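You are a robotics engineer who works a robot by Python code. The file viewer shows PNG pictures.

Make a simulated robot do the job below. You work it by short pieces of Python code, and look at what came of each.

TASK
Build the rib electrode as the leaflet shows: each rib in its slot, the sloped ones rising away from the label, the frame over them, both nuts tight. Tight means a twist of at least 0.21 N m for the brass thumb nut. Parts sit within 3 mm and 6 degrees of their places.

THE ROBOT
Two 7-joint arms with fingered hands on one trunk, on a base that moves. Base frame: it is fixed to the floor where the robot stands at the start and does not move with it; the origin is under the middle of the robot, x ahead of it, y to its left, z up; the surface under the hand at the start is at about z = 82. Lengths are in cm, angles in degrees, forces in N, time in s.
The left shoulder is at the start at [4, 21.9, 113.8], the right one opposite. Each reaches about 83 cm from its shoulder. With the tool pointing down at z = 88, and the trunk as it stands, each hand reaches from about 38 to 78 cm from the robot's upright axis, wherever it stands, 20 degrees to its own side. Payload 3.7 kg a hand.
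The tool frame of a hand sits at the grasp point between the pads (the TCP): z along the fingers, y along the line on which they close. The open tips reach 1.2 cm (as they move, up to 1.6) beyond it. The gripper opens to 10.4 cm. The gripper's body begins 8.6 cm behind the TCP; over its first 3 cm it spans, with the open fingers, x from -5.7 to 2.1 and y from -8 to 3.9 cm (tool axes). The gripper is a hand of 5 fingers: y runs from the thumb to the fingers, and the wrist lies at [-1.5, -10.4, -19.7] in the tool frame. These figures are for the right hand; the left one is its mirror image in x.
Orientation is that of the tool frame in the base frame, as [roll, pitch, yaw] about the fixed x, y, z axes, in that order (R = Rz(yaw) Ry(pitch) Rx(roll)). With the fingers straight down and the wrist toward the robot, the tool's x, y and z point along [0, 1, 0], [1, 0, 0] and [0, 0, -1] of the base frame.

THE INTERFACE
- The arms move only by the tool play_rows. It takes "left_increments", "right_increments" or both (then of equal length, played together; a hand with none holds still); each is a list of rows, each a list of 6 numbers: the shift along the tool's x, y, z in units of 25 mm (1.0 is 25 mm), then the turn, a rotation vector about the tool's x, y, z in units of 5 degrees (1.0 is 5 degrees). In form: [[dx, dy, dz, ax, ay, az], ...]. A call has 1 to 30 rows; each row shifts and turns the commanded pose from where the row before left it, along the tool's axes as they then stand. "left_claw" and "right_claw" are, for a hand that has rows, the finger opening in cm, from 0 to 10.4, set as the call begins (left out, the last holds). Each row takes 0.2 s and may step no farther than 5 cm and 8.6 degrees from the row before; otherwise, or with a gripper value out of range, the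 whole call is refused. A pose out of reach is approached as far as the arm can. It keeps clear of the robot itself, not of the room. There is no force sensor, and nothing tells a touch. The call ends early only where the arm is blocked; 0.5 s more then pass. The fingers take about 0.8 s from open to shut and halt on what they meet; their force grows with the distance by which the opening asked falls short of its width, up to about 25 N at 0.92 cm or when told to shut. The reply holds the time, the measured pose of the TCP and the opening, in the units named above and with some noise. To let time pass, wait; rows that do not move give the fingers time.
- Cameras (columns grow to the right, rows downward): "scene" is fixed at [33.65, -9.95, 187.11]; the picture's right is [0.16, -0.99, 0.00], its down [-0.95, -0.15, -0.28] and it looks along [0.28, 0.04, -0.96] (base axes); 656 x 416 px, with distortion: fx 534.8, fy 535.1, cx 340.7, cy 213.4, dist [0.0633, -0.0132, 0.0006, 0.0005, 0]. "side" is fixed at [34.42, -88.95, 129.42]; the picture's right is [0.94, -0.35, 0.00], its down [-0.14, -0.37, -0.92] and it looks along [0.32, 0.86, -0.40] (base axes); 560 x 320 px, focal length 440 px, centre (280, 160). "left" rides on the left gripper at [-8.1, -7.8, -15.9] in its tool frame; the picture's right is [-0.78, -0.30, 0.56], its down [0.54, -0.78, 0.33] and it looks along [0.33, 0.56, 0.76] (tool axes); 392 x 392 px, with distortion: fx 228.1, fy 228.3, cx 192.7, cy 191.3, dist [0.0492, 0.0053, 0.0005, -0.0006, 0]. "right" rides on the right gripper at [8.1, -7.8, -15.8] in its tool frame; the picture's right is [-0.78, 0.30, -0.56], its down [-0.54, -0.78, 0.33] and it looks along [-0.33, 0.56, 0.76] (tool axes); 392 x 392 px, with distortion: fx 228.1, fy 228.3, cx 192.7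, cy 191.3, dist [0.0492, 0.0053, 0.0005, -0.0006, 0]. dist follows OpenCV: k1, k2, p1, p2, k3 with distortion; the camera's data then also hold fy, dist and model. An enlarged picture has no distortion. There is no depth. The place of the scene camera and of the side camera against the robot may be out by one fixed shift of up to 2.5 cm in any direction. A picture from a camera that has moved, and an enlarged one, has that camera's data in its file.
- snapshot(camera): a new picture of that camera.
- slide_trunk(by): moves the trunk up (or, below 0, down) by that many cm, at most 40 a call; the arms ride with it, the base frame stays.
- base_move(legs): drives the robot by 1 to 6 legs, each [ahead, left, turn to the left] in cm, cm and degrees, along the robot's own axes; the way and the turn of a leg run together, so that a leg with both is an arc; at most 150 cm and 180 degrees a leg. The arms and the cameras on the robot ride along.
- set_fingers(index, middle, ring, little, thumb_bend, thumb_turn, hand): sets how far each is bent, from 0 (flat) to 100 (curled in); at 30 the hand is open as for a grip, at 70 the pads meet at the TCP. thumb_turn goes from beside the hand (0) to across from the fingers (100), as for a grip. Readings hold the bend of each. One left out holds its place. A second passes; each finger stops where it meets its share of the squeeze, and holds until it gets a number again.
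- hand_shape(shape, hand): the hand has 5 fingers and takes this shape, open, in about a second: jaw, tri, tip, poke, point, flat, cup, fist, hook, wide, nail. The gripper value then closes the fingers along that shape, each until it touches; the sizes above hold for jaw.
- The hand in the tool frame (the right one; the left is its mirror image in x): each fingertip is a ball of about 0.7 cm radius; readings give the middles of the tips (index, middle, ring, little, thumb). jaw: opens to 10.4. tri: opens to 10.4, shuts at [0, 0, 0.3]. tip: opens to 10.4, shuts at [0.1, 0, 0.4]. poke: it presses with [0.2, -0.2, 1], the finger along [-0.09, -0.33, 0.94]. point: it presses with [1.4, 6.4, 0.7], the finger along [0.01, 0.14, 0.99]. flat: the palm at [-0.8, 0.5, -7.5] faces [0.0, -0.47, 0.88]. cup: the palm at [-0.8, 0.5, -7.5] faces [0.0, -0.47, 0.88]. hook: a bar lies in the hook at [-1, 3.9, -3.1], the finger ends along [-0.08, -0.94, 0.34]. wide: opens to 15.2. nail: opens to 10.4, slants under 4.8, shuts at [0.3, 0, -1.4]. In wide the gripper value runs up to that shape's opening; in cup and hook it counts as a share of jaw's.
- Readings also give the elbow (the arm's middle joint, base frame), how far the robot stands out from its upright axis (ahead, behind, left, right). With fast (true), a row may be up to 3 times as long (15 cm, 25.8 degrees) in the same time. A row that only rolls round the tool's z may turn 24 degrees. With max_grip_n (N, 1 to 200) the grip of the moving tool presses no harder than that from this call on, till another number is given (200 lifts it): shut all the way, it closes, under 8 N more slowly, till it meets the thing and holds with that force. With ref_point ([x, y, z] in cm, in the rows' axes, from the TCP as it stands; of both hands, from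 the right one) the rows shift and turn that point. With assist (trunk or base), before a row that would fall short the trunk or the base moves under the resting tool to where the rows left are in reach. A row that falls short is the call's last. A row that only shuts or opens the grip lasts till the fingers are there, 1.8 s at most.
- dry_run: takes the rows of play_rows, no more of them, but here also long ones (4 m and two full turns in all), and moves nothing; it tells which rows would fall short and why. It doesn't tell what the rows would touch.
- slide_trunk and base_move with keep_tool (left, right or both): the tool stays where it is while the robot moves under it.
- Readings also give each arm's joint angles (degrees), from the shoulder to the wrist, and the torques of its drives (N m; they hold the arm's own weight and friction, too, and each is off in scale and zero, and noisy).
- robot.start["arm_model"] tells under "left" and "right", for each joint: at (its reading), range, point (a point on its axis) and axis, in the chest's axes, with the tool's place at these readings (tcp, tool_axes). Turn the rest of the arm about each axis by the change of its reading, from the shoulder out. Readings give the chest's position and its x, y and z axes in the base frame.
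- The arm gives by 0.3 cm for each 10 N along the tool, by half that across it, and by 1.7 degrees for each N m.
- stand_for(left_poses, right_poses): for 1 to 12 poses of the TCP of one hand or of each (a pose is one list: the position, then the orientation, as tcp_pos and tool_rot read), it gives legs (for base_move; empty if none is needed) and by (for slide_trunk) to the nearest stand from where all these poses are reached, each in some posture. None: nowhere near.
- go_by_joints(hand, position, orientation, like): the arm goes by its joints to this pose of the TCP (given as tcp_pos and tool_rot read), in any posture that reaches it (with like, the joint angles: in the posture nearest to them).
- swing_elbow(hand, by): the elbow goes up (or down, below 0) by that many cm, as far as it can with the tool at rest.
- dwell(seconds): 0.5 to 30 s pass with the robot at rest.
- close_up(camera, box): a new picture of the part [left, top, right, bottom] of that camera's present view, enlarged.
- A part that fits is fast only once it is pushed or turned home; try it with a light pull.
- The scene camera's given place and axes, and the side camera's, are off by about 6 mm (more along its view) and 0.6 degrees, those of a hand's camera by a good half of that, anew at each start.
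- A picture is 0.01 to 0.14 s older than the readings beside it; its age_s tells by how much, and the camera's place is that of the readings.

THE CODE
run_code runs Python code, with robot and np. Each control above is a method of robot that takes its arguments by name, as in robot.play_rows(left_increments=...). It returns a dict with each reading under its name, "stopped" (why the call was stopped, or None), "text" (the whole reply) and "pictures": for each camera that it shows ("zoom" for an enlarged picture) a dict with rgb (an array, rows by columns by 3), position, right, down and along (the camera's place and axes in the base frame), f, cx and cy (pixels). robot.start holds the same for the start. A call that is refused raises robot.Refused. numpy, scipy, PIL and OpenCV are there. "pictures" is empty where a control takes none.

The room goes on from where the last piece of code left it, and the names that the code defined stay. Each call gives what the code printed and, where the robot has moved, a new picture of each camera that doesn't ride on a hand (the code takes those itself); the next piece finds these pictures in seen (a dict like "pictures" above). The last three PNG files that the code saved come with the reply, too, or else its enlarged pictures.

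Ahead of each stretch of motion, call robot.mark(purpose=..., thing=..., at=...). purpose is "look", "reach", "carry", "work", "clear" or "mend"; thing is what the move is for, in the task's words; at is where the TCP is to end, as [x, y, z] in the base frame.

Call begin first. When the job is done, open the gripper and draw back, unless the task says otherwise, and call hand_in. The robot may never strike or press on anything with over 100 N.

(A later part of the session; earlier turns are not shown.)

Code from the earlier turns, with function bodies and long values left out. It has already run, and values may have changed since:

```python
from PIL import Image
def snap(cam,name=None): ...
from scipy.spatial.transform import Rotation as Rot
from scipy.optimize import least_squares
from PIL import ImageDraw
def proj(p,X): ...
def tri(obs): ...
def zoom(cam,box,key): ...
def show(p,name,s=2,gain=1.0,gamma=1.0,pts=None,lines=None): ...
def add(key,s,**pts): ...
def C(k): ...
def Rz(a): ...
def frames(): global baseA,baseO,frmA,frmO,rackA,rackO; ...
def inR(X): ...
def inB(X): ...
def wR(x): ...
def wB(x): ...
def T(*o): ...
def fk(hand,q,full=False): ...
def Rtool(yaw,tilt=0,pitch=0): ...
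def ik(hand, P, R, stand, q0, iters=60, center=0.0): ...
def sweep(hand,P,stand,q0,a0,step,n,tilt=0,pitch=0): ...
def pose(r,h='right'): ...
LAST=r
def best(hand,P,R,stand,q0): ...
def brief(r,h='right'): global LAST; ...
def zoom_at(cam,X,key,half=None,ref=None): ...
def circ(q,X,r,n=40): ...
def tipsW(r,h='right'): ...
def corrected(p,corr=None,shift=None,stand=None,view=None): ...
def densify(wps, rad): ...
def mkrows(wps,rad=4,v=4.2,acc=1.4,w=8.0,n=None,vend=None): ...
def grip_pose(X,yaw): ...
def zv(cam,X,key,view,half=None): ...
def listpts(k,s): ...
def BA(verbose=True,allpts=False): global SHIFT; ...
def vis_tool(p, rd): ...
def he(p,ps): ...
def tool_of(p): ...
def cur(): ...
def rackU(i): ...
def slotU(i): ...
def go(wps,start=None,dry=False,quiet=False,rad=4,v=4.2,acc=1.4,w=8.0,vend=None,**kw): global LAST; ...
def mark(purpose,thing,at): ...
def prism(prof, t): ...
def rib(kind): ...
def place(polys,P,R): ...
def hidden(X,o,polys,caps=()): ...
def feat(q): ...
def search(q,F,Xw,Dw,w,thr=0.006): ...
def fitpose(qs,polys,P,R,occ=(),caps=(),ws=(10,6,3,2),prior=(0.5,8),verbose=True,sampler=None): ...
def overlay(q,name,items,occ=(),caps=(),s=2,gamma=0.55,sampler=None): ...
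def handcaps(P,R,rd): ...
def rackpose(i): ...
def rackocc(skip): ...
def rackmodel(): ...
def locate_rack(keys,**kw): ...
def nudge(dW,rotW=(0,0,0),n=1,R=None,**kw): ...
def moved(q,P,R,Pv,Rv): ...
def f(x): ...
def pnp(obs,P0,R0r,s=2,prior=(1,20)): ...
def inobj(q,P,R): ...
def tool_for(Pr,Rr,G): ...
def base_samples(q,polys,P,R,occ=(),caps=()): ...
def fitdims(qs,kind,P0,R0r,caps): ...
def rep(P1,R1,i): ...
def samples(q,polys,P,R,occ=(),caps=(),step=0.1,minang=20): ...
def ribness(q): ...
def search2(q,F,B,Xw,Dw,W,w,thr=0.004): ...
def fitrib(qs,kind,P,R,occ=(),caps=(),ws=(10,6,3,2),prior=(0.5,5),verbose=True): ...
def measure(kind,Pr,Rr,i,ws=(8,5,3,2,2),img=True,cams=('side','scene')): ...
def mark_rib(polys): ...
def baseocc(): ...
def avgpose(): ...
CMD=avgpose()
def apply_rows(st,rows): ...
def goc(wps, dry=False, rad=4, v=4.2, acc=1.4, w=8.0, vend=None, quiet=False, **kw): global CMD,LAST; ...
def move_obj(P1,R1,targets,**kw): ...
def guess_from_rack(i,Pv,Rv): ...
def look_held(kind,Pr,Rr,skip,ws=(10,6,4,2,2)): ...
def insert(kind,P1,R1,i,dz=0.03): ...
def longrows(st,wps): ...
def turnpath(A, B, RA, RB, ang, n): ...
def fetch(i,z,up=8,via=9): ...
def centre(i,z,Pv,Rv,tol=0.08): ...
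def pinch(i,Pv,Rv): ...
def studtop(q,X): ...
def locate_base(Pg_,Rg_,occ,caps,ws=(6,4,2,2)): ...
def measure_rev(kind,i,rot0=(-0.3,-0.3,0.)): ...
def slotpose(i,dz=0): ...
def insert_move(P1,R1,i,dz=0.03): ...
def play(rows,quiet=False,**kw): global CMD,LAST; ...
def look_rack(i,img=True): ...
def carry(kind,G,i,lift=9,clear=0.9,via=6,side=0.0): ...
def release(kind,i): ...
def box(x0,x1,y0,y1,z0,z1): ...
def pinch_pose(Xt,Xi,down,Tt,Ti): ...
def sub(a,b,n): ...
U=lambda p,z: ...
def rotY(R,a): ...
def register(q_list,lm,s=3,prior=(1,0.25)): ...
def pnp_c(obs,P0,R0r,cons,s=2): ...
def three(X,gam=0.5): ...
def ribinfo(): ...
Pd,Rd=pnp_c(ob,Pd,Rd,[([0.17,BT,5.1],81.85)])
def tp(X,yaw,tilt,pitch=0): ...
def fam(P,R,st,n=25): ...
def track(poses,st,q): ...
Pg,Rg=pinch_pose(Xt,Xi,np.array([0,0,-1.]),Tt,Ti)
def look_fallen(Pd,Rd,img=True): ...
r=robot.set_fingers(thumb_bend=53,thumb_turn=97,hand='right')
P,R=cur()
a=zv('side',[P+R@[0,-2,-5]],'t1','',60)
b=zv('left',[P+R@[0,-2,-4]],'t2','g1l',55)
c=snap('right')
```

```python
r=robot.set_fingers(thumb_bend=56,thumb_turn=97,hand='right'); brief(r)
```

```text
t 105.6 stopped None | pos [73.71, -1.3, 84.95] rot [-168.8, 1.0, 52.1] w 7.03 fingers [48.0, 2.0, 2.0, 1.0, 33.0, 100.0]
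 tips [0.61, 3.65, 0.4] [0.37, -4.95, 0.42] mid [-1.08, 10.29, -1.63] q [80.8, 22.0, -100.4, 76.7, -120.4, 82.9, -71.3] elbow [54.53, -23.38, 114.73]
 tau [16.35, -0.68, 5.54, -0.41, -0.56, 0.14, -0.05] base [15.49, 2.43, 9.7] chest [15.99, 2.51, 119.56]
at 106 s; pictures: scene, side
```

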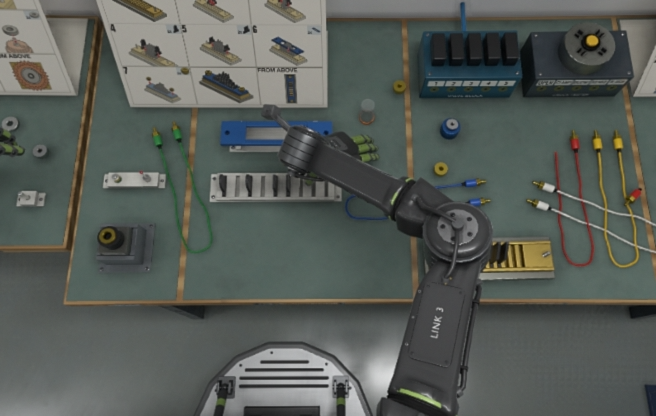

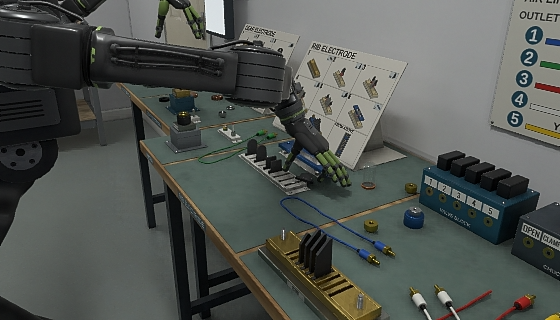

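```python
r=robot.set_fingers(index=48,middle=12,ring=18,little=18,thumb_bend=53,thumb_turn=97,hand='right'); brief(r); print(r['right_fingertips'])
```

```text
t 106.9 stopped None | pos [73.71, -1.3, 84.95] rot [-168.8, 1.0, 52.1] w 7.4 fingers [48.0, 12.0, 18.0, 16.0, 33.0, 97.0]
 tips [0.61, 3.65, 0.4] [0.19, -5.31, 0.32] mid [-1.1, 8.86, -0.59] q [80.8, 22.0, -100.4, 76.7, -120.4, 82.9, -71.3] elbow [54.53, -23.38, 114.73]
 tau [16.33, -0.62, 5.59, -0.46, -0.54, 0.13, -0.04] base [15.49, 2.43, 9.7] chest [15.99, 2.51, 119.56]
[[0.61, 3.65, 0.4], [-1.1, 8.86, -0.59], [-2.99, 7.7, -0.75], [-4.69, 6.67, -2.68], [0.19, -5.31, 0.32]]
at 107 s; pictures: scene, side
```

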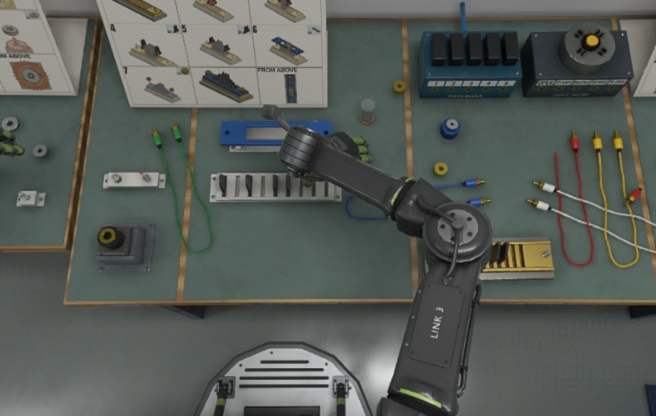

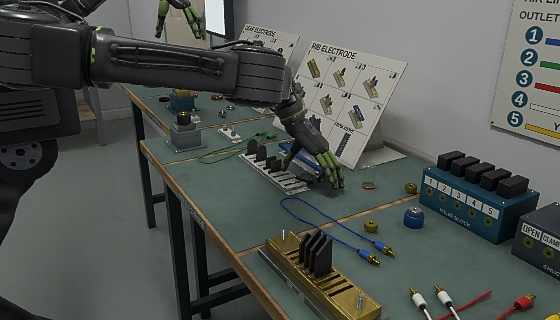

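```python
mark('mend','dropped pointed rib',Pg)
r=goc([(CMD[0]+[0,0,0.7],CMD[1])],quiet=True)
r=robot.hand_shape(shape='tip',hand='right'); brief(r); print(r['right_fingertips'])
r=goc([(CMD[0]+[0.15,0.25,-0.6],CMD[1])],right_claw=5.2,max_grip_n=10); print(r['right_fingertips'])
Pv,Rv=look_fallen(Pd,Rd)
b=zv('left',[Pd],'d_l','g1l',33); show(b,'z3.png',gamma=0.5)
```

```text
1 rows; cam-cmd [-0.027 -0.024 -0.246] read-cmd [ 0.03  -0.054 -0.256] [-0.049  0.06   0.187]
t 109.2 stopped None | pos [73.7, -1.29, 85.68] rot [-168.8, 1.0, 52.1] w 10.0 tip [30.0, 93.0, 94.0, 95.0, 15.0, 97.0]
 tips [-0.01, 5.92, 0.21] [0.05, -6.04, 0.18] mid [-0.9, -0.43, -4.63] q [81.4, 22.2, -100.1, 77.3, -120.0, 83.5, -71.4] elbow [54.58, -23.3, 114.69]
 tau [16.31, -0.71, 5.55, -0.36, -0.51, 0.07, -0.05] base [15.49, 2.43, 9.7] chest [15.99, 2.51, 119.56]
[[-0.01, 5.92, 0.21], [-0.9, -0.43, -4.63], [-2.47, -0.84, -5.39], [-3.64, -0.85, -6.01], [0.05, -6.04, 0.18]]
t 109.9 stopped None | pos [73.79, -1.15, 85.01] rot [-168.8, 1.0, 52.1] w 7.32 tip [45.0, 93.0, 95.0, 96.0, 39.0, 99.0]
 tips [-0.08, 3.87, 0.41] [0.12, -4.39, 0.43] mid [-0.9, -0.43, -4.63] q [80.8, 21.5, -100.3, 76.0, -120.2, 82.9, -71.5] elbow [54.48, -23.17, 114.51]
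 tau [16.37, -0.48, 5.37, -0.05, -0.54, 0.14, 0.03] base [15.49, 2.43, 9.7] chest [16.0, 2.53, 119.56]
1 rows; cam-cmd [ 0.006  0.152 -0.193] read-cmd [-0.04  -0.144 -0.326] [-0.049  0.06   0.187]
[[-0.08, 3.87, 0.41], [-0.9, -0.43, -4.63], [-2.54, -0.73, -5.44], [-3.67, -0.85, -6.09], [0.12, -4.39, 0.43]]
fit n [279] med|r| 0.46 inl 0.71 d [ -0.081  -0.211   0.344  -0.031  -0.559 -14.18 ] sd [0.017 0.051 0.014 0.193 0.179 1.021]
vis-cmd [ 0.184 -0.443 -0.491] cam-cmd [ 0.007  0.143 -0.193]
index in rib [ 3.867 -0.011 -1.35 ] rack [  5.52  -13.612  82.509]
thumb in rib [-3.95  -1.973 -0.42 ] rack [ 1.073 -7.665 85.78 ]
at 110 s; pictures: scene, side, z1.png, z2.png, z3.png
```

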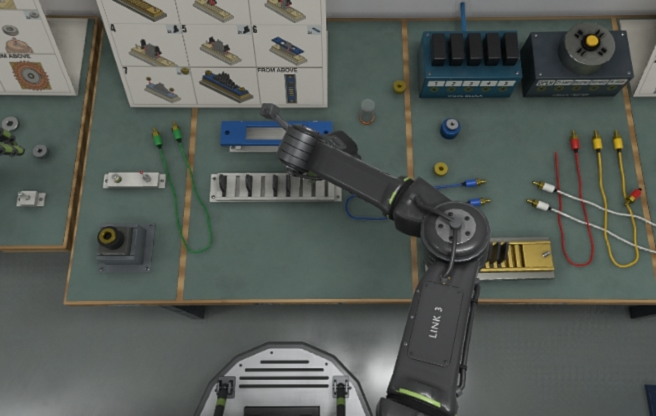

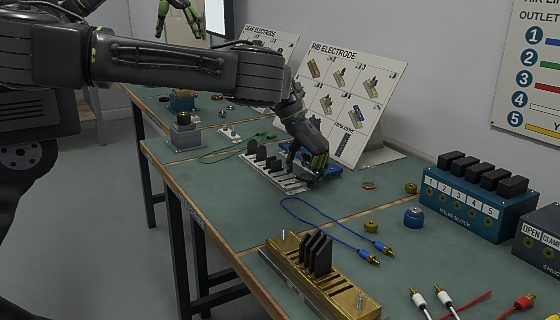

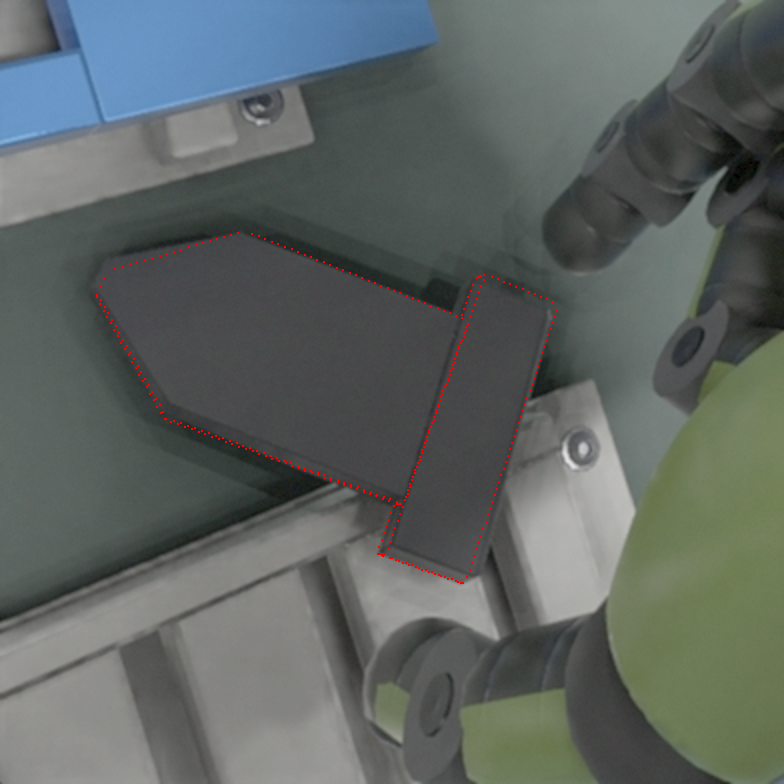

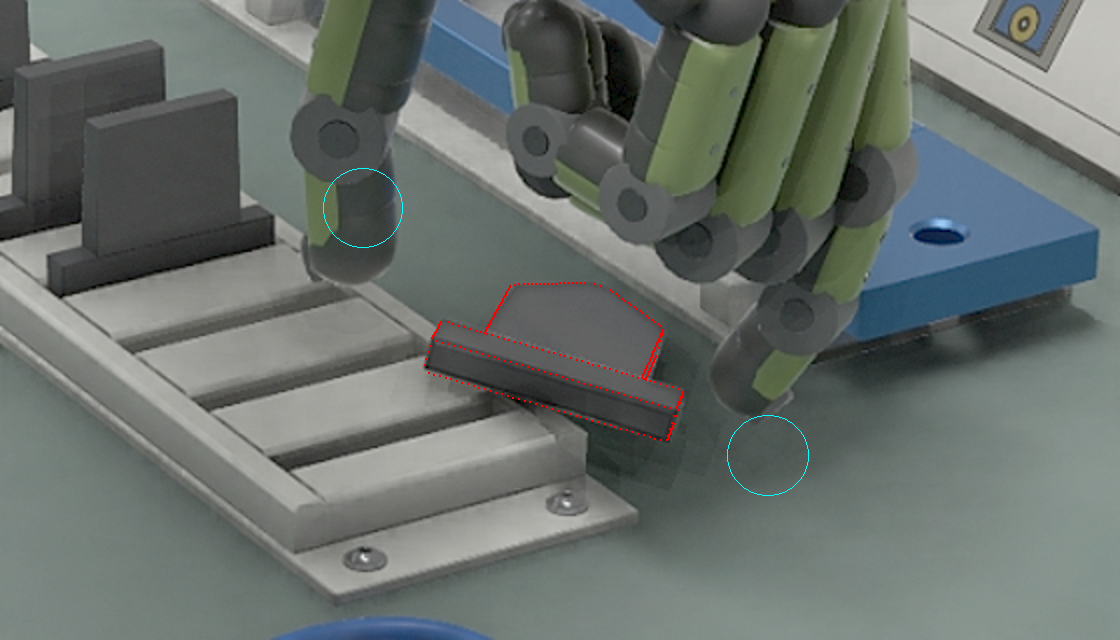

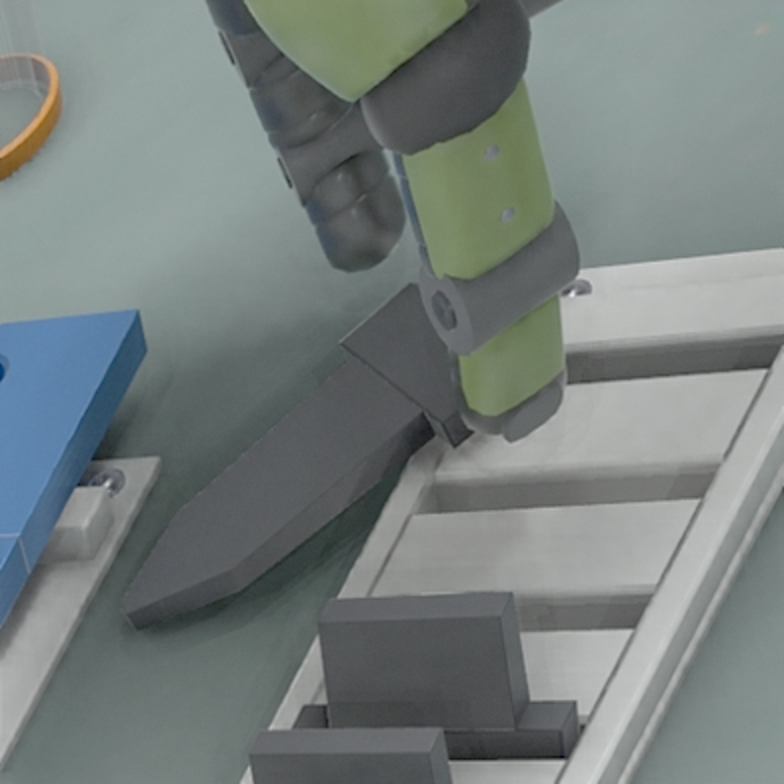

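```python
r=robot.dwell(seconds=0.5); brief(r)
def fit_t(q,polys,P0,R0_,caps=(),occ=(),ws=(14,8,4,2,2),sp=0.4):
    F=feat(q); x=np.zeros(3)
    for w in ws:
        P=P0+x; X,D,W=samples(q,polys,P,R0_,occ,caps)
        m,n,ok,g=search(q,F,X@R0_.T+P,D@R0_.T,w); X,m,n,W=X[ok],m[ok],n[ok],W[ok]*np.minimum(1,g[ok]/0.02)**0.5
        s=least_squares(lambda x:np.r_[((proj(q,X@R0_.T+P0+x)-m)*n).sum(1)*W,x/sp],x,loss='cauchy',f_scale=max(0.5,w/5)); x=s.x
    print('fit_t',x,'med',np.median(np.abs(s.fun[:-3])).round(2)); return P0+x
def look_fallen(Pd,Rd,d0=np.zeros(3)):
    P,R=cur(); caps=handcaps(P,R,LAST)+[(P+R@[0,-4.6,-5.5],P+R@[-1,-4,-9],2.6)]
    q=zv('right',[Pd+Rd@[0,0,1.0]],'d_r','dx',65)
    P1=fit_t(q,rib('pointed'),Pd+d0,Rd,caps=caps); Pv=P-P1+Pd; t=np.array(LAST['right_fingertips'])
    print('vis-cmd',Pv-CMD[0],'cam-cmd',P-CMD[0])
    B=[Pv+R@(t[0]+[0,-0.1,0.42]),Pv+R@(t[4]+[0,0.05,0.55])]
    for nm,X in zip(('index','thumb'),B): print(nm,'in rib',Rd.T@(X-Pd),'rack',inR(X))
    def circ(q,name,off):
        im=Image.open(name); d=ImageDraw.Draw(im)
        for X in B:
            u=proj(q,X+off)[0]*2; rr=2*0.68*q['f']/((X-q['position'])@q['along']); d.ellipse([u[0]-rr,u[1]-rr,u[0]+rr,u[1]+rr],outline=(0,255,255)); print(name,u.round(0),round(rr))
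        im.save(name)
    overlay(q,'z1.png',[(rib('pointed'),P1,Rd)],caps=caps); circ(q,'z1.png',P1-Pd)
    s=zv('side',[Pd+[0,0,1]],'d_s','',40); overlay(s,'z2.png',[(rib('pointed'),Pd,Rd)]); circ(s,'z2.png',0)
    return Pv,R,q,s,P1
Pv,Rv,qr,qs,P1=look_fallen(Pd,Rd,np.array([0.1,0.3,0.2]))
```

```text
t 110.8 stopped None | pos [73.78, -1.17, 85.03] rot [-168.8, 1.0, 52.1] w 5.15 tip [50.0, 93.0, 95.0, 96.0, 50.0, 100.0]
 tips [0.01, 3.25, 0.4] [0.07, -3.43, 0.37] mid [-0.9, -0.43, -4.63] q [80.8, 21.5, -100.3, 76.1, -120.2, 82.9, -71.5] elbow [54.48, -23.17, 114.51]
 tau [16.37, -0.62, 5.54, -0.24, -0.51, 0.1, -0.04] base [15.49, 2.43, 9.7] chest [15.99, 2.51, 119.56]
fit_t [0.111 0.138 0.138] med 0.46
vis-cmd [-0.195 -0.302 -0.513] cam-cmd [ 0.015  0.136 -0.175]
index in rib [ 3.205 -0.822 -1.254] rack [  5.327 -13.095  83.405]
thumb in rib [-3.299 -0.814 -0.669] rack [ 1.066 -8.287 84.579]
z1.png [578. 237.] 43
z1.png [428. 641.] 51
z2.png [743. 399.] 40
z2.png [381. 285.] 40
at 111 s; pictures: scene, side, z1.png, z2.png
```

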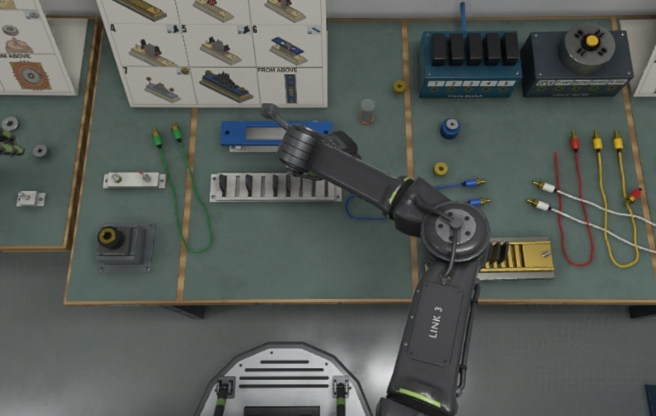

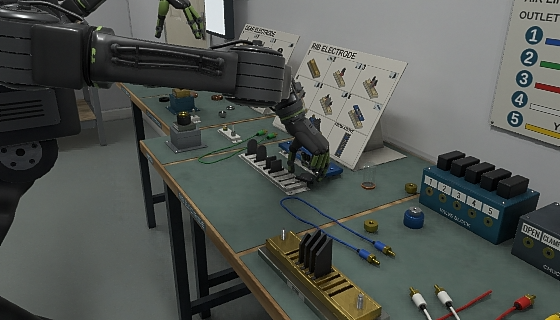

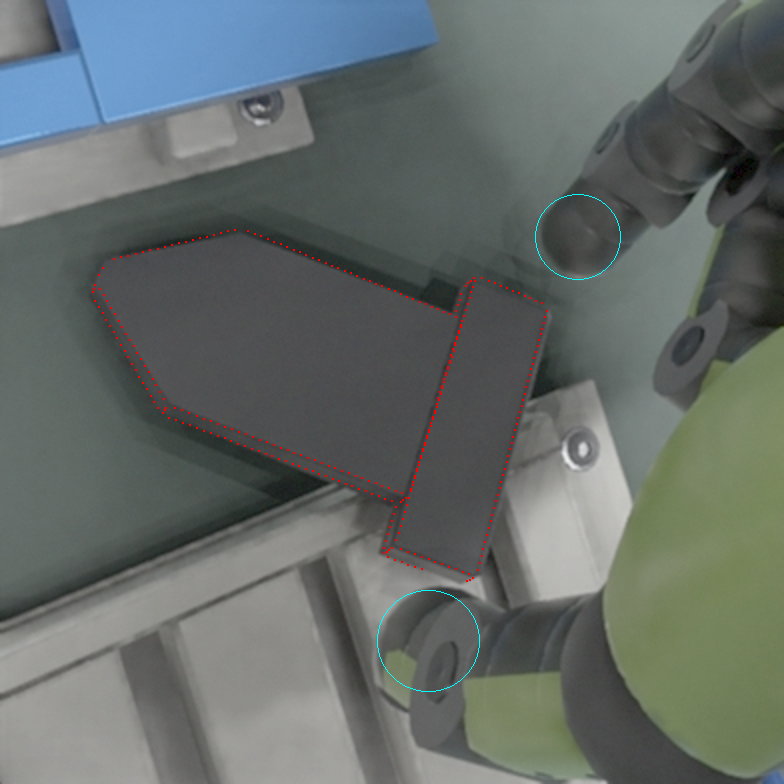

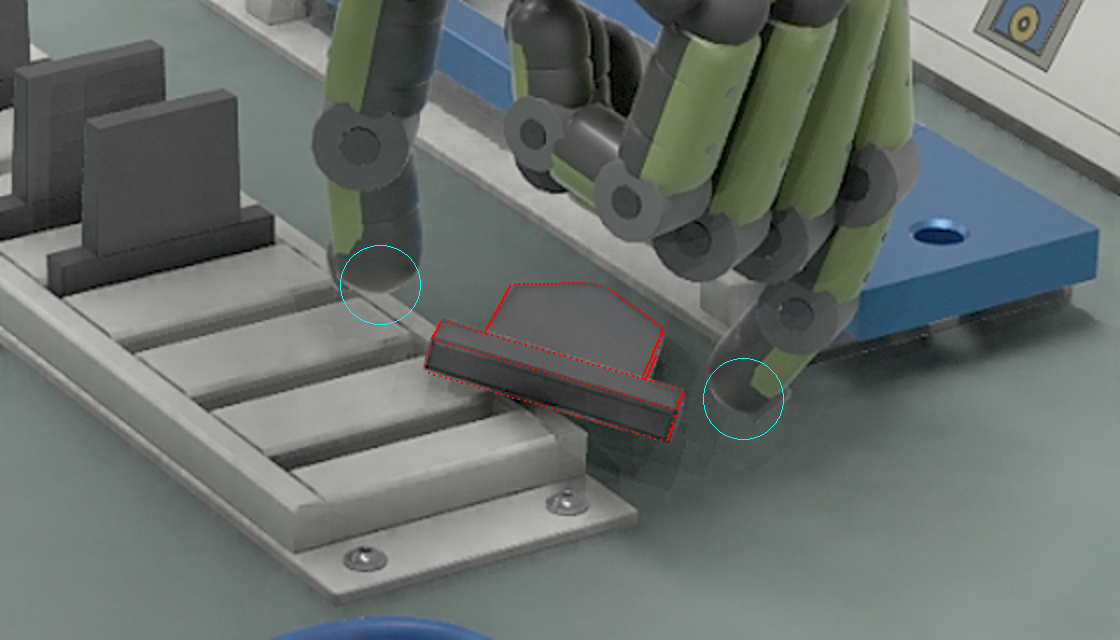

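```python
def ray(q,uv,s=2):
    d=q['right']*(uv[0]/s-q['cx'])/q['f']+q['down']*(uv[1]/s-q['cy'])/q['f']+q['along']; return d/np.linalg.norm(d)
def tri2(obs):
    A=np.zeros((3,3)); b=np.zeros(3)
    for q,uv,off in obs:
        d=ray(q,uv); M=np.eye(3)-np.outer(d,d); A+=M; b+=M@(q['position']+off)
    X=np.linalg.solve(A,b); print('miss',[round(float(np.linalg.norm(np.cross(X-q['position']-off,ray(q,uv)))),2) for q,uv,off in obs]); return X
print(qr['cx'],qs['cx'],qs['f'],qr['f'])
Bi=tri2([(qr,(580,232),Pd-P1),(qs,(745,374),0)]); Bt=tri2([(qr,(420,643),Pd-P1),(qs,(375,250),0)])
for X in (Bi,Bt): print(Rd.T@(X-Pd),inR(X), Rv.T@(X-Pv))
ql=zv('left',[Pd+Rd@[0,0,1]],'d_l','g1l',33)
Pl=fit_t(ql,rib('pointed'),Pd,Rd,caps=handcaps(Pv,Rv,LAST),ws=(20,14,8,4,2))
overlay(ql,'z1.png',[(rib('pointed'),Pl,Rd)],gamma=0.5); im=Image.open('z1.png'); d=ImageDraw.Draw(im)
for X in (Bi,Bt):
    u=proj(ql,X+Pl-Pd)[0]*2; rr=2*0.68*ql['f']/((X-ql['position'])@ql['along']); d.ellipse([u[0]-rr,u[1]-rr,u[0]+rr,u[1]+rr],outline=(0,255,255)); print(u)
im.save('z1.png')
```

```text
279.4 107.1 3077.2 692.7
miss [0.02, 0.02]
miss [0.04, 0.04]
[ 3.097 -1.208 -1.134] [  5.432 -12.933  83.777] [0.19  3.028 0.462]
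[-3.52  -1.323 -0.429] [ 1.2   -7.961 85.07 ] [ 0.379 -3.625  0.463]
fit_t [-0.336  0.466  0.345] med 0.36
[409.77  190.005]
[533.144 340.368]
at 111 s; pictures: z1.png
```

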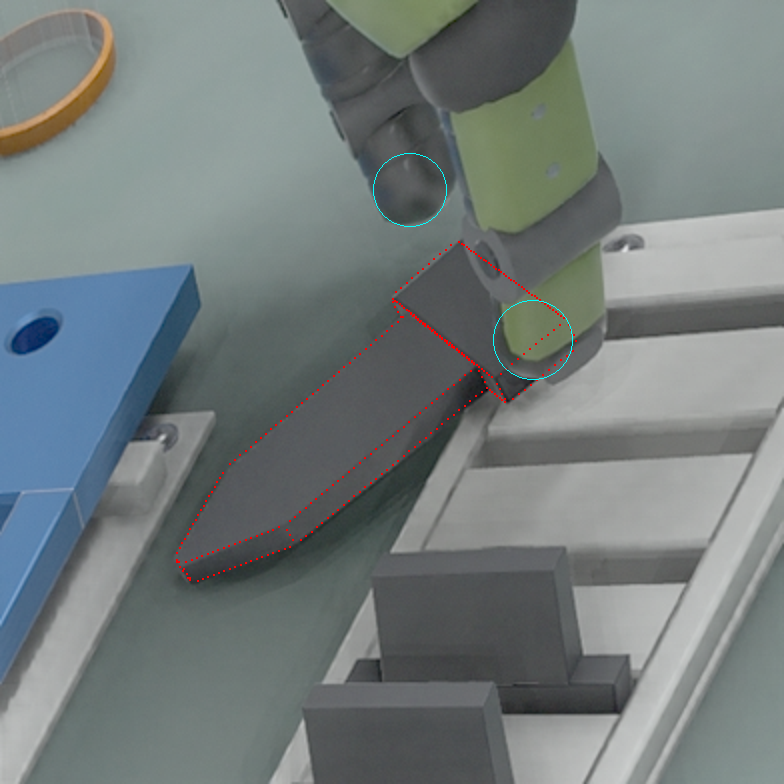

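```python
Bt2=Bt+Rd@[-0.05,0,-0.13]
Tt,Ti=CMD[1].T@(Bt2-CMD[0]),CMD[1].T@(Bi-CMD[0]); print(Tt,Ti)
h=np.linalg.norm(Bt2-Bi)/2
Xt=Pd+Rd@[-h,-0.22,-0.58]; Xi=Pd+Rd@[h,-0.26,-0.58]
Pc,Rc=pinch_pose(Xt,Xi,CMD[1][:,2],Tt,Ti); print(Pc-CMD[0],Rot.from_matrix(Rc@CMD[1].T).as_rotvec(degrees=True),inR(Xt),inR(Xi))
r=goc([(Pc+[0,0,0.6],Rc),(Pc,Rc)],rad=0.4,v=0.6,acc=0.3,w=3)
Pv,Rv,qr,qs,P1=look_fallen(Pd,Rd,np.array([0.1,0.15,0.1]))
b=zv('left',[Pd],'d_l','g1l',33); show(b,'z3.png',gamma=0.5)
```

```text
[-0.115 -3.533  0.938] [-0.152  3.159  0.968]
[ 0.054  0.072 -1.079] [ 0.593 -0.867  4.991] [ 0.931 -8.19  84.   ] [  5.714 -12.691  82.714]
t 112.1 stopped None | pos [73.81, -1.09, 84.09] rot [-169.2, 0.4, 57.3] w 5.15 tip [50.0, 93.0, 95.0, 96.0, 50.0, 100.0]
 tips [0.01, 3.25, 0.4] [0.07, -3.43, 0.37] mid [-0.9, -0.43, -4.63] q [80.2, 22.5, -101.3, 77.3, -122.1, 79.4, -74.7] elbow [54.26, -23.61, 114.16]
 tau [16.18, -0.12, 5.62, -0.08, -0.54, 0.03, 0.01] base [15.49, 2.43, 9.7] chest [15.99, 2.52, 119.56]
4 rows; cam-cmd [-0.081  0.05  -0.086] read-cmd [-0.074 -0.156 -0.168] [-0.4    0.232  0.399]
fit_t [-0.02   0.21   0.069] med 0.43
vis-cmd [-0.162 -0.31  -0.255] cam-cmd [-0.081  0.05  -0.086]
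index in rib [ 3.419 -0.128 -0.736] rack [  5.63  -12.856  82.601]
thumb in rib [-3.11   0.03  -0.728] rack [ 0.937 -8.459 83.739]
z1.png [551. 250.] 43
z1.png [401. 653.] 51
z2.png [748. 432.] 40
z2.png [379. 334.] 40
at 112 s; pictures: scene, side, z1.png, z2.png, z3.png
```

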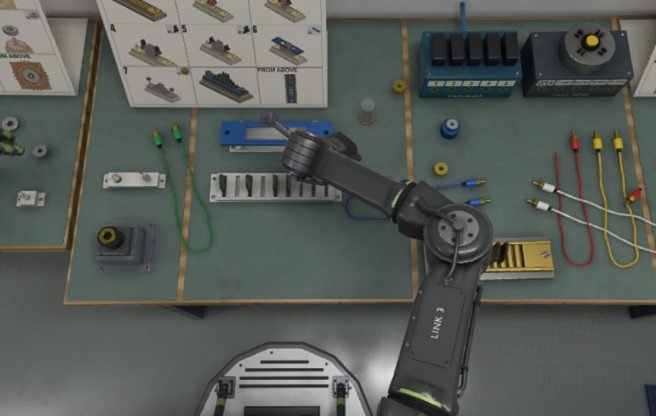

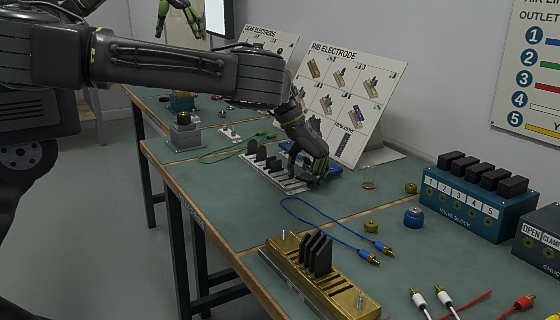

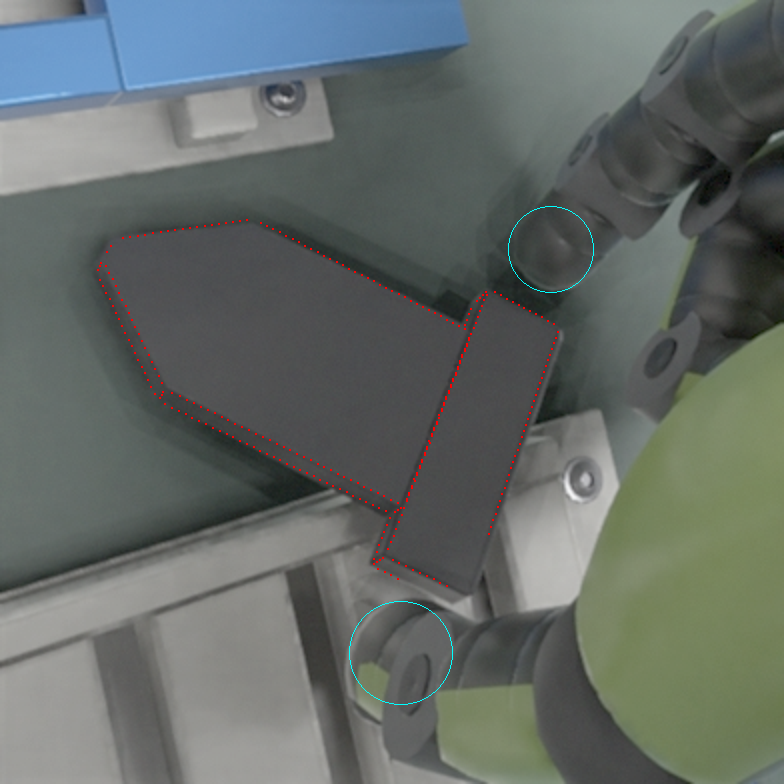

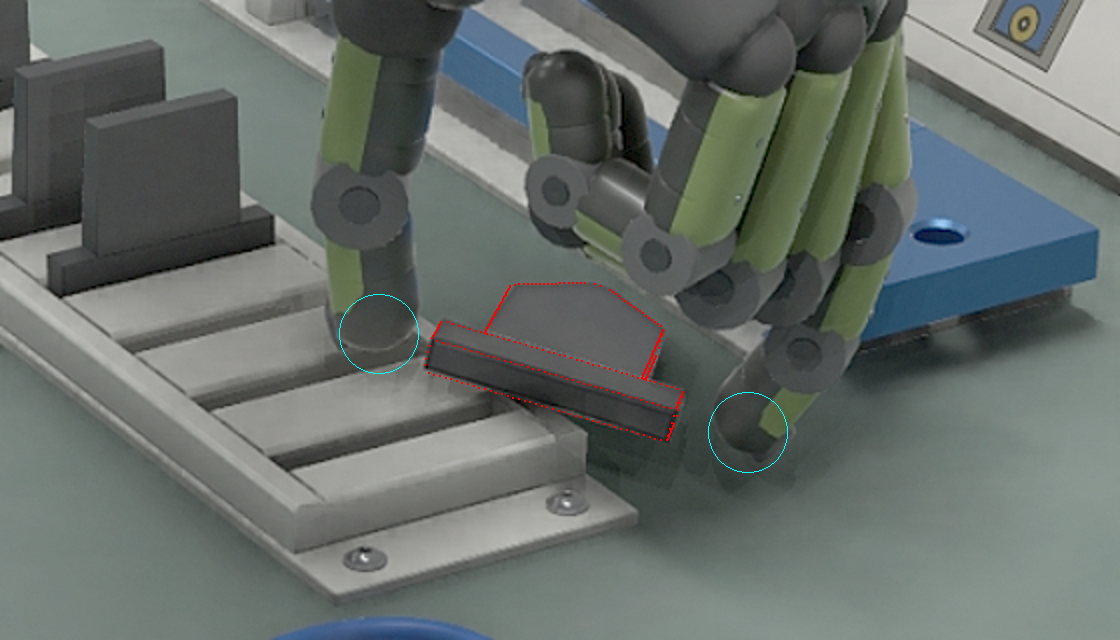

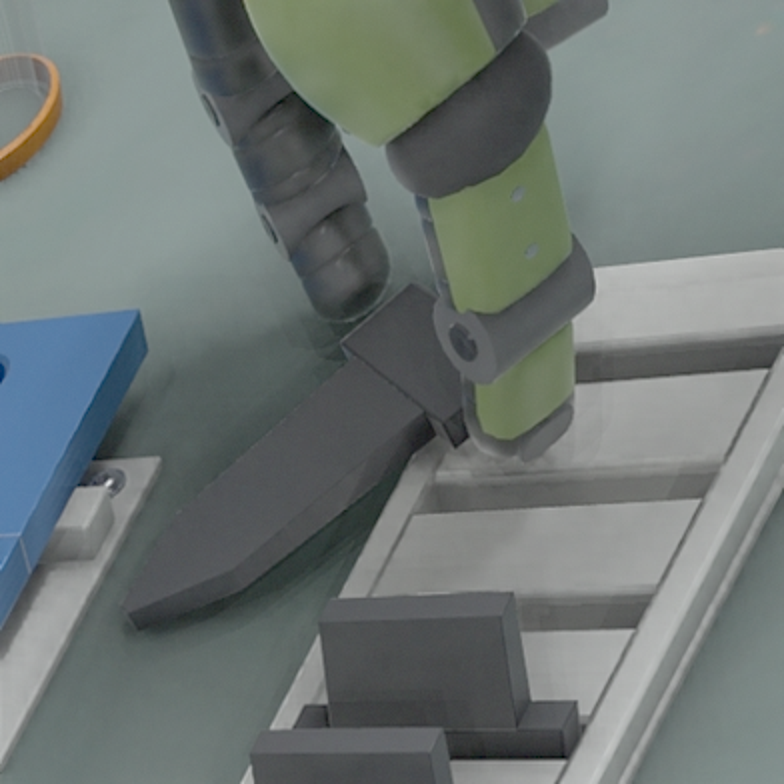

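```python
s=zv('side',[Pd+Rd@[0,0,-0.6]+[0,0,0.3]],'d_s2','',32)
def circles(q,name,Xs,gamma=0.5,s=2,items=None,off=0,r0=0.68):
    overlay(q,name,items or [],gamma=gamma,s=s); im=Image.open(name); d=ImageDraw.Draw(im)
    for X in Xs:
        u=proj(q,X+off)[0]*s; rr=s*r0*q['f']/((X-q['position'])@q['along']); d.ellipse([u[0]-rr,u[1]-rr,u[0]+rr,u[1]+rr],outline=(0,255,255)); print(name,u.round(0),round(rr))
    im.save(name)
Bi=tri2([(qr,(553,246),Pd-P1),(qs,(753,414),0)]); Bt=tri2([(qr,(394,655),Pd-P1),(qs,(373,308),0)])
for X in (Bi,Bt): print(Rd.T@(X-Pd),inR(X))
circles(s,'z1.png',[Bi,Bt],s=3)
```

```text
miss [0.05, 0.05]
miss [0.03, 0.03]
[ 3.371 -0.412 -0.666] [  5.717 -12.771  82.87 ]
[-3.306 -0.349 -0.548] [ 1.014 -8.194 84.111]
z1.png [1206.  573.] 75
z1.png [503. 372.] 74
at 112 s; pictures: z1.png
```

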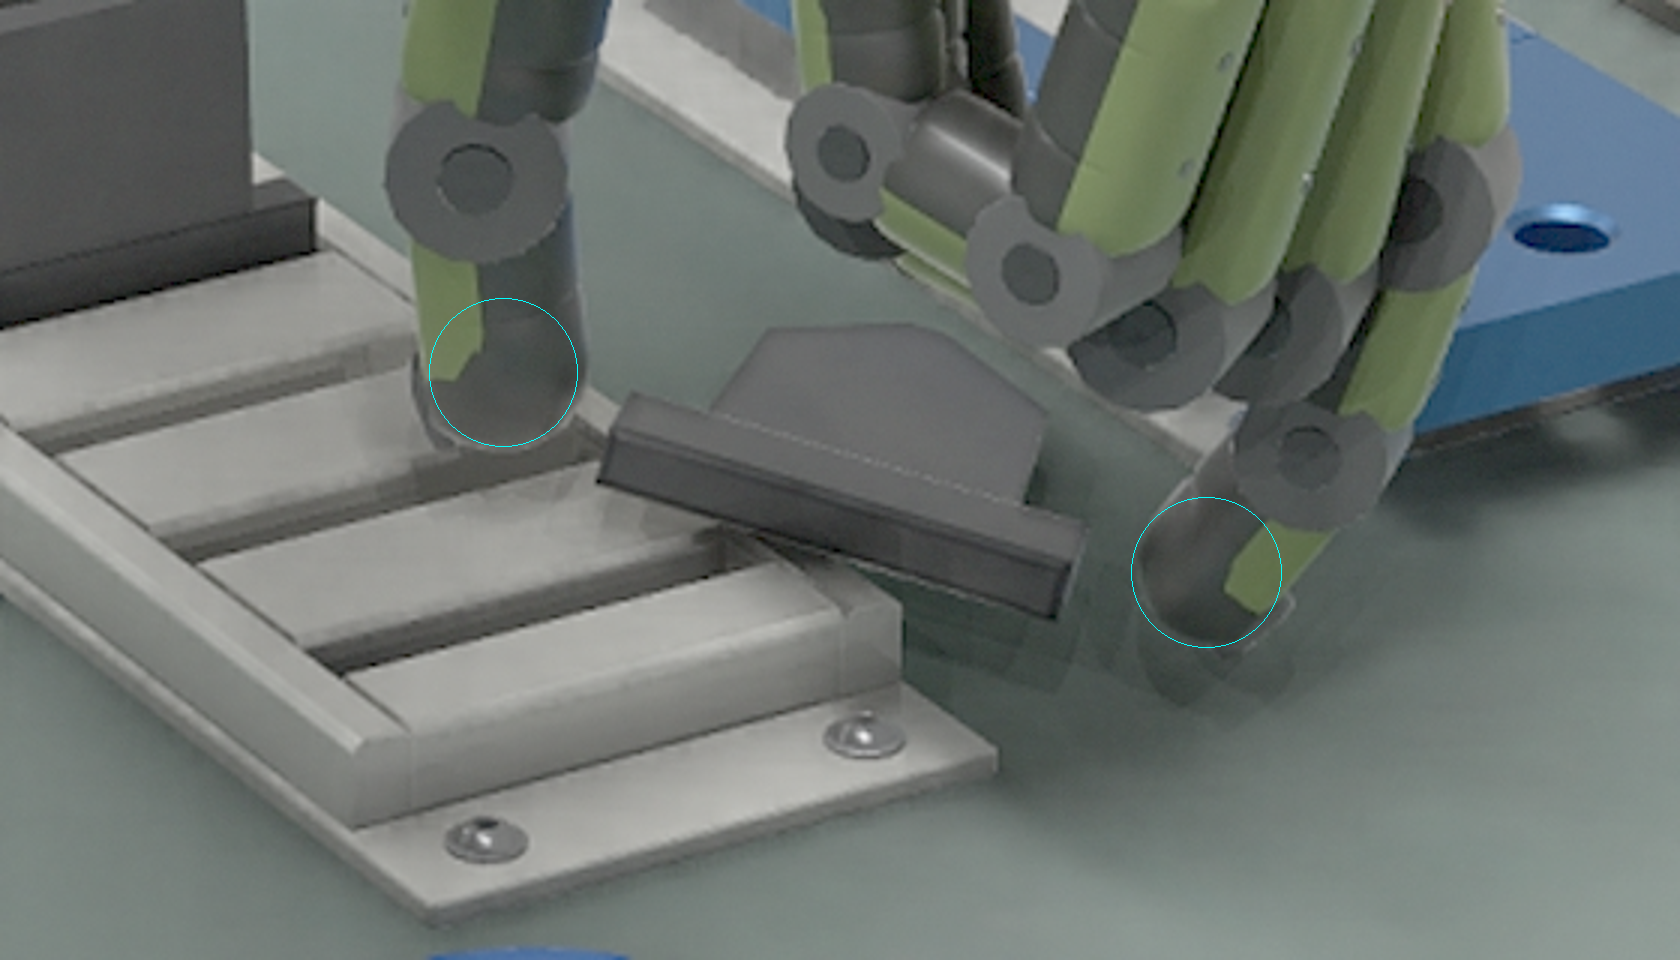

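```python
Tt,Ti=CMD[1].T@(Bt-CMD[0]),CMD[1].T@(Bi-CMD[0])
Pc,Rc=pinch_pose(Bt+Rd@[0,0.30,0],Bi+Rd@[0,0.24,0.05],CMD[1][:,2],Tt,Ti)
rows=mkrows([CMD,(Pc,Rc)],n=1); play(rows,quiet=True)
r=play([[0]*6],right_claw=0,max_grip_n=7)
three(Pd+Rd@[0,0,0])
```

```text
t 113.9 stopped None | pos [73.93, -0.92, 83.91] rot [-169.5, 0.2, 57.7] w 4.04 tip [55.0, 96.0, 98.0, 99.0, 55.0, 100.0]
 tips [0.0, 2.6, 0.47] [0.09, -2.72, 0.29] mid [-0.88, -0.33, -5.22] q [79.9, 22.4, -101.5, 77.4, -122.8, 78.8, -74.4] elbow [54.21, -23.77, 113.83]
 tau [16.2, -0.84, 5.67, -0.27, -0.52, 0.09, -0.03] base [15.49, 2.43, 9.7] chest [15.99, 2.51, 119.56]
at 114 s; pictures: scene, side, z1.png, z2.png, z3.png
```

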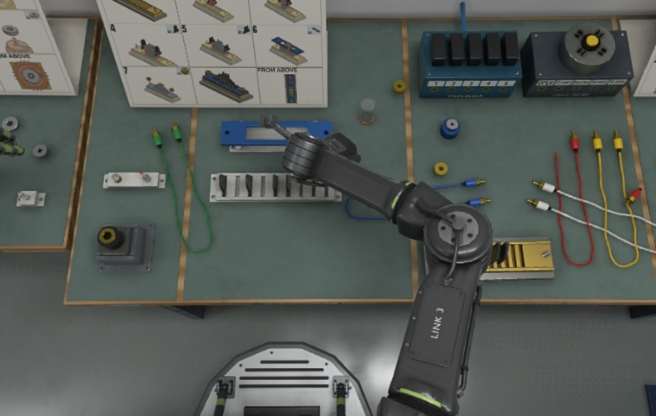

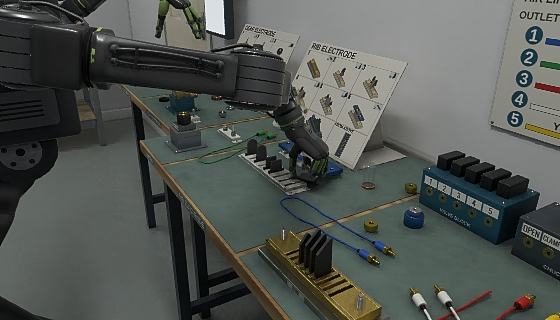

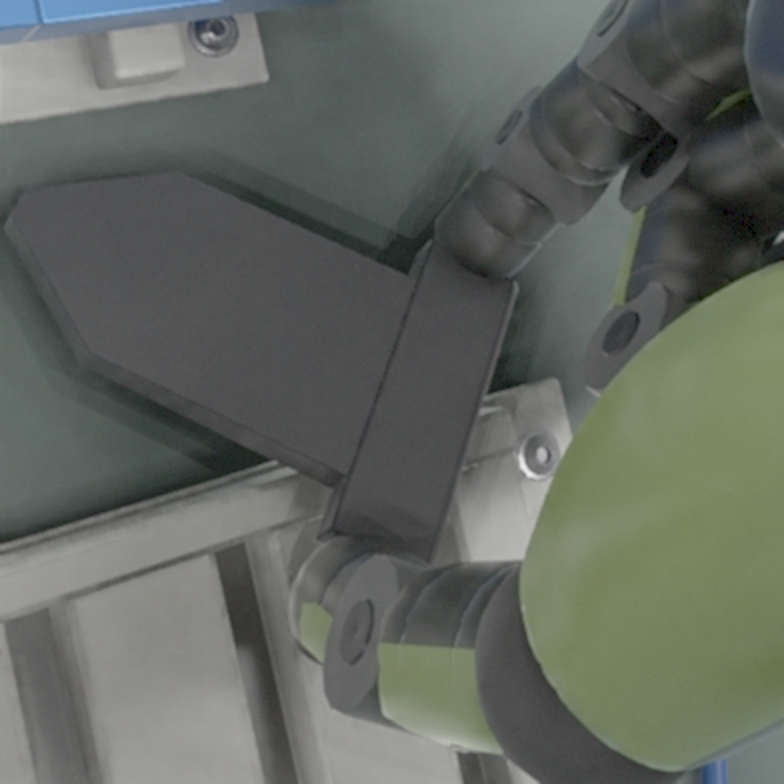

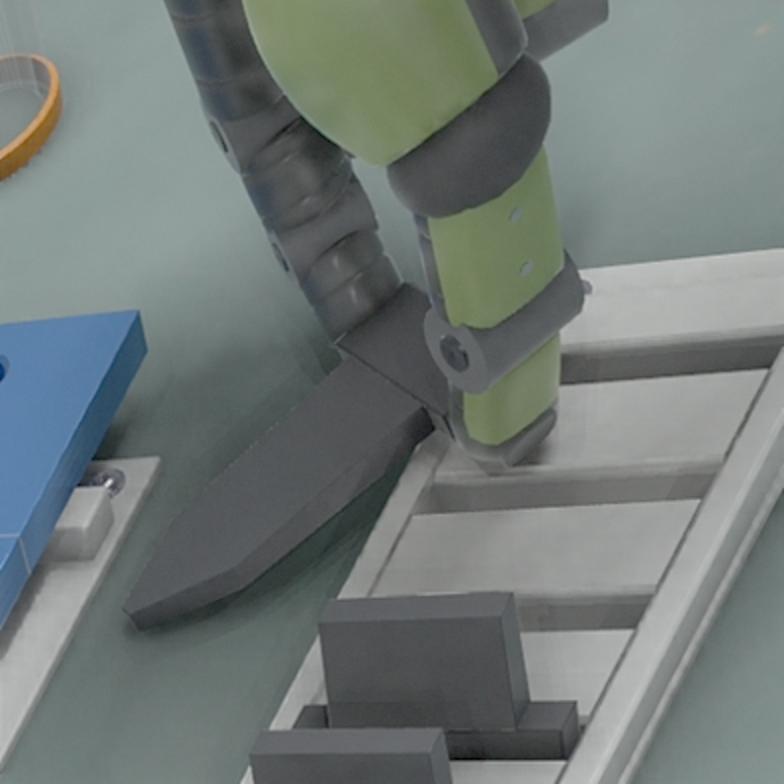

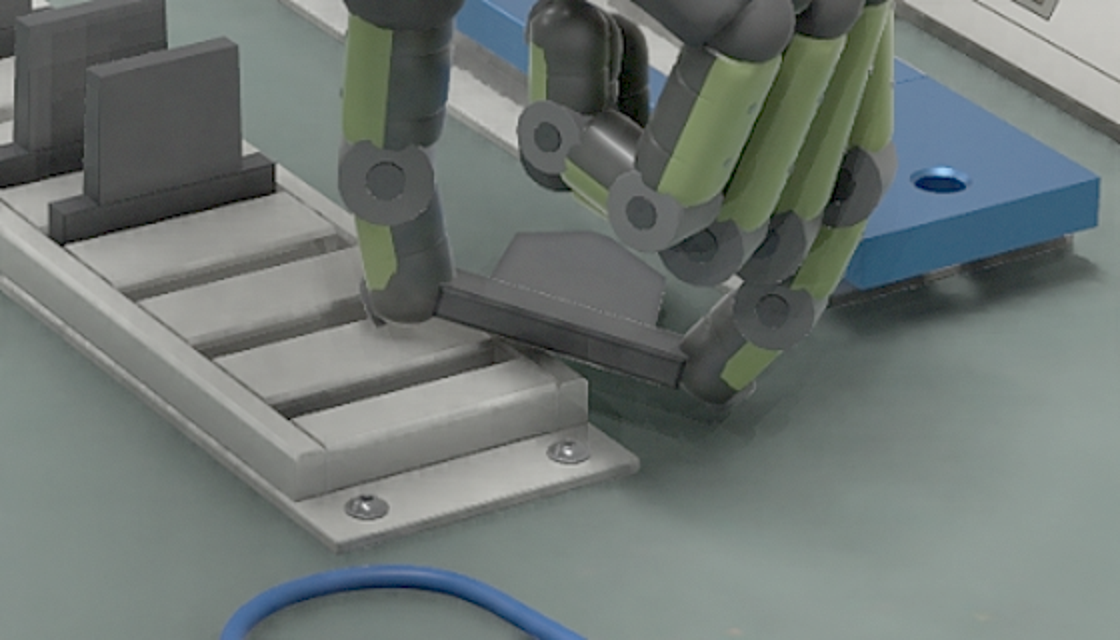

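```python
mark('mend','dropped pointed rib',[77.8,-25,85])
r=goc([(CMD[0]+[0,0,1.6],CMD[1])],v=0.6,acc=0.3)
three(Pd+[0,0,1.6])
```

```text
t 115.1 stopped None | pos [73.81, -1.03, 85.45] rot [-169.6, 0.1, 57.6] w 4.04 tip [55.0, 100.0, 100.0, 100.0, 55.0, 100.0]
 tips [0.0, 2.6, 0.47] [0.09, -2.72, 0.29] mid [-0.82, -0.23, -5.87] q [81.5, 23.2, -100.9, 79.2, -121.8, 80.4, -74.5] elbow [54.5, -24.29, 114.88]
 tau [16.48, -0.4, 5.69, -0.29, -0.52, 0.1, -0.06] base [15.49, 2.43, 9.7] chest [15.99, 2.51, 119.56]
4 rows; cam-cmd [-0.215 -0.    -0.081] read-cmd [-0.01  -0.109 -0.145] [-0.207  0.139  0.19 ]
at 115 s; pictures: scene, side, z1.png, z2.png, z3.png
```

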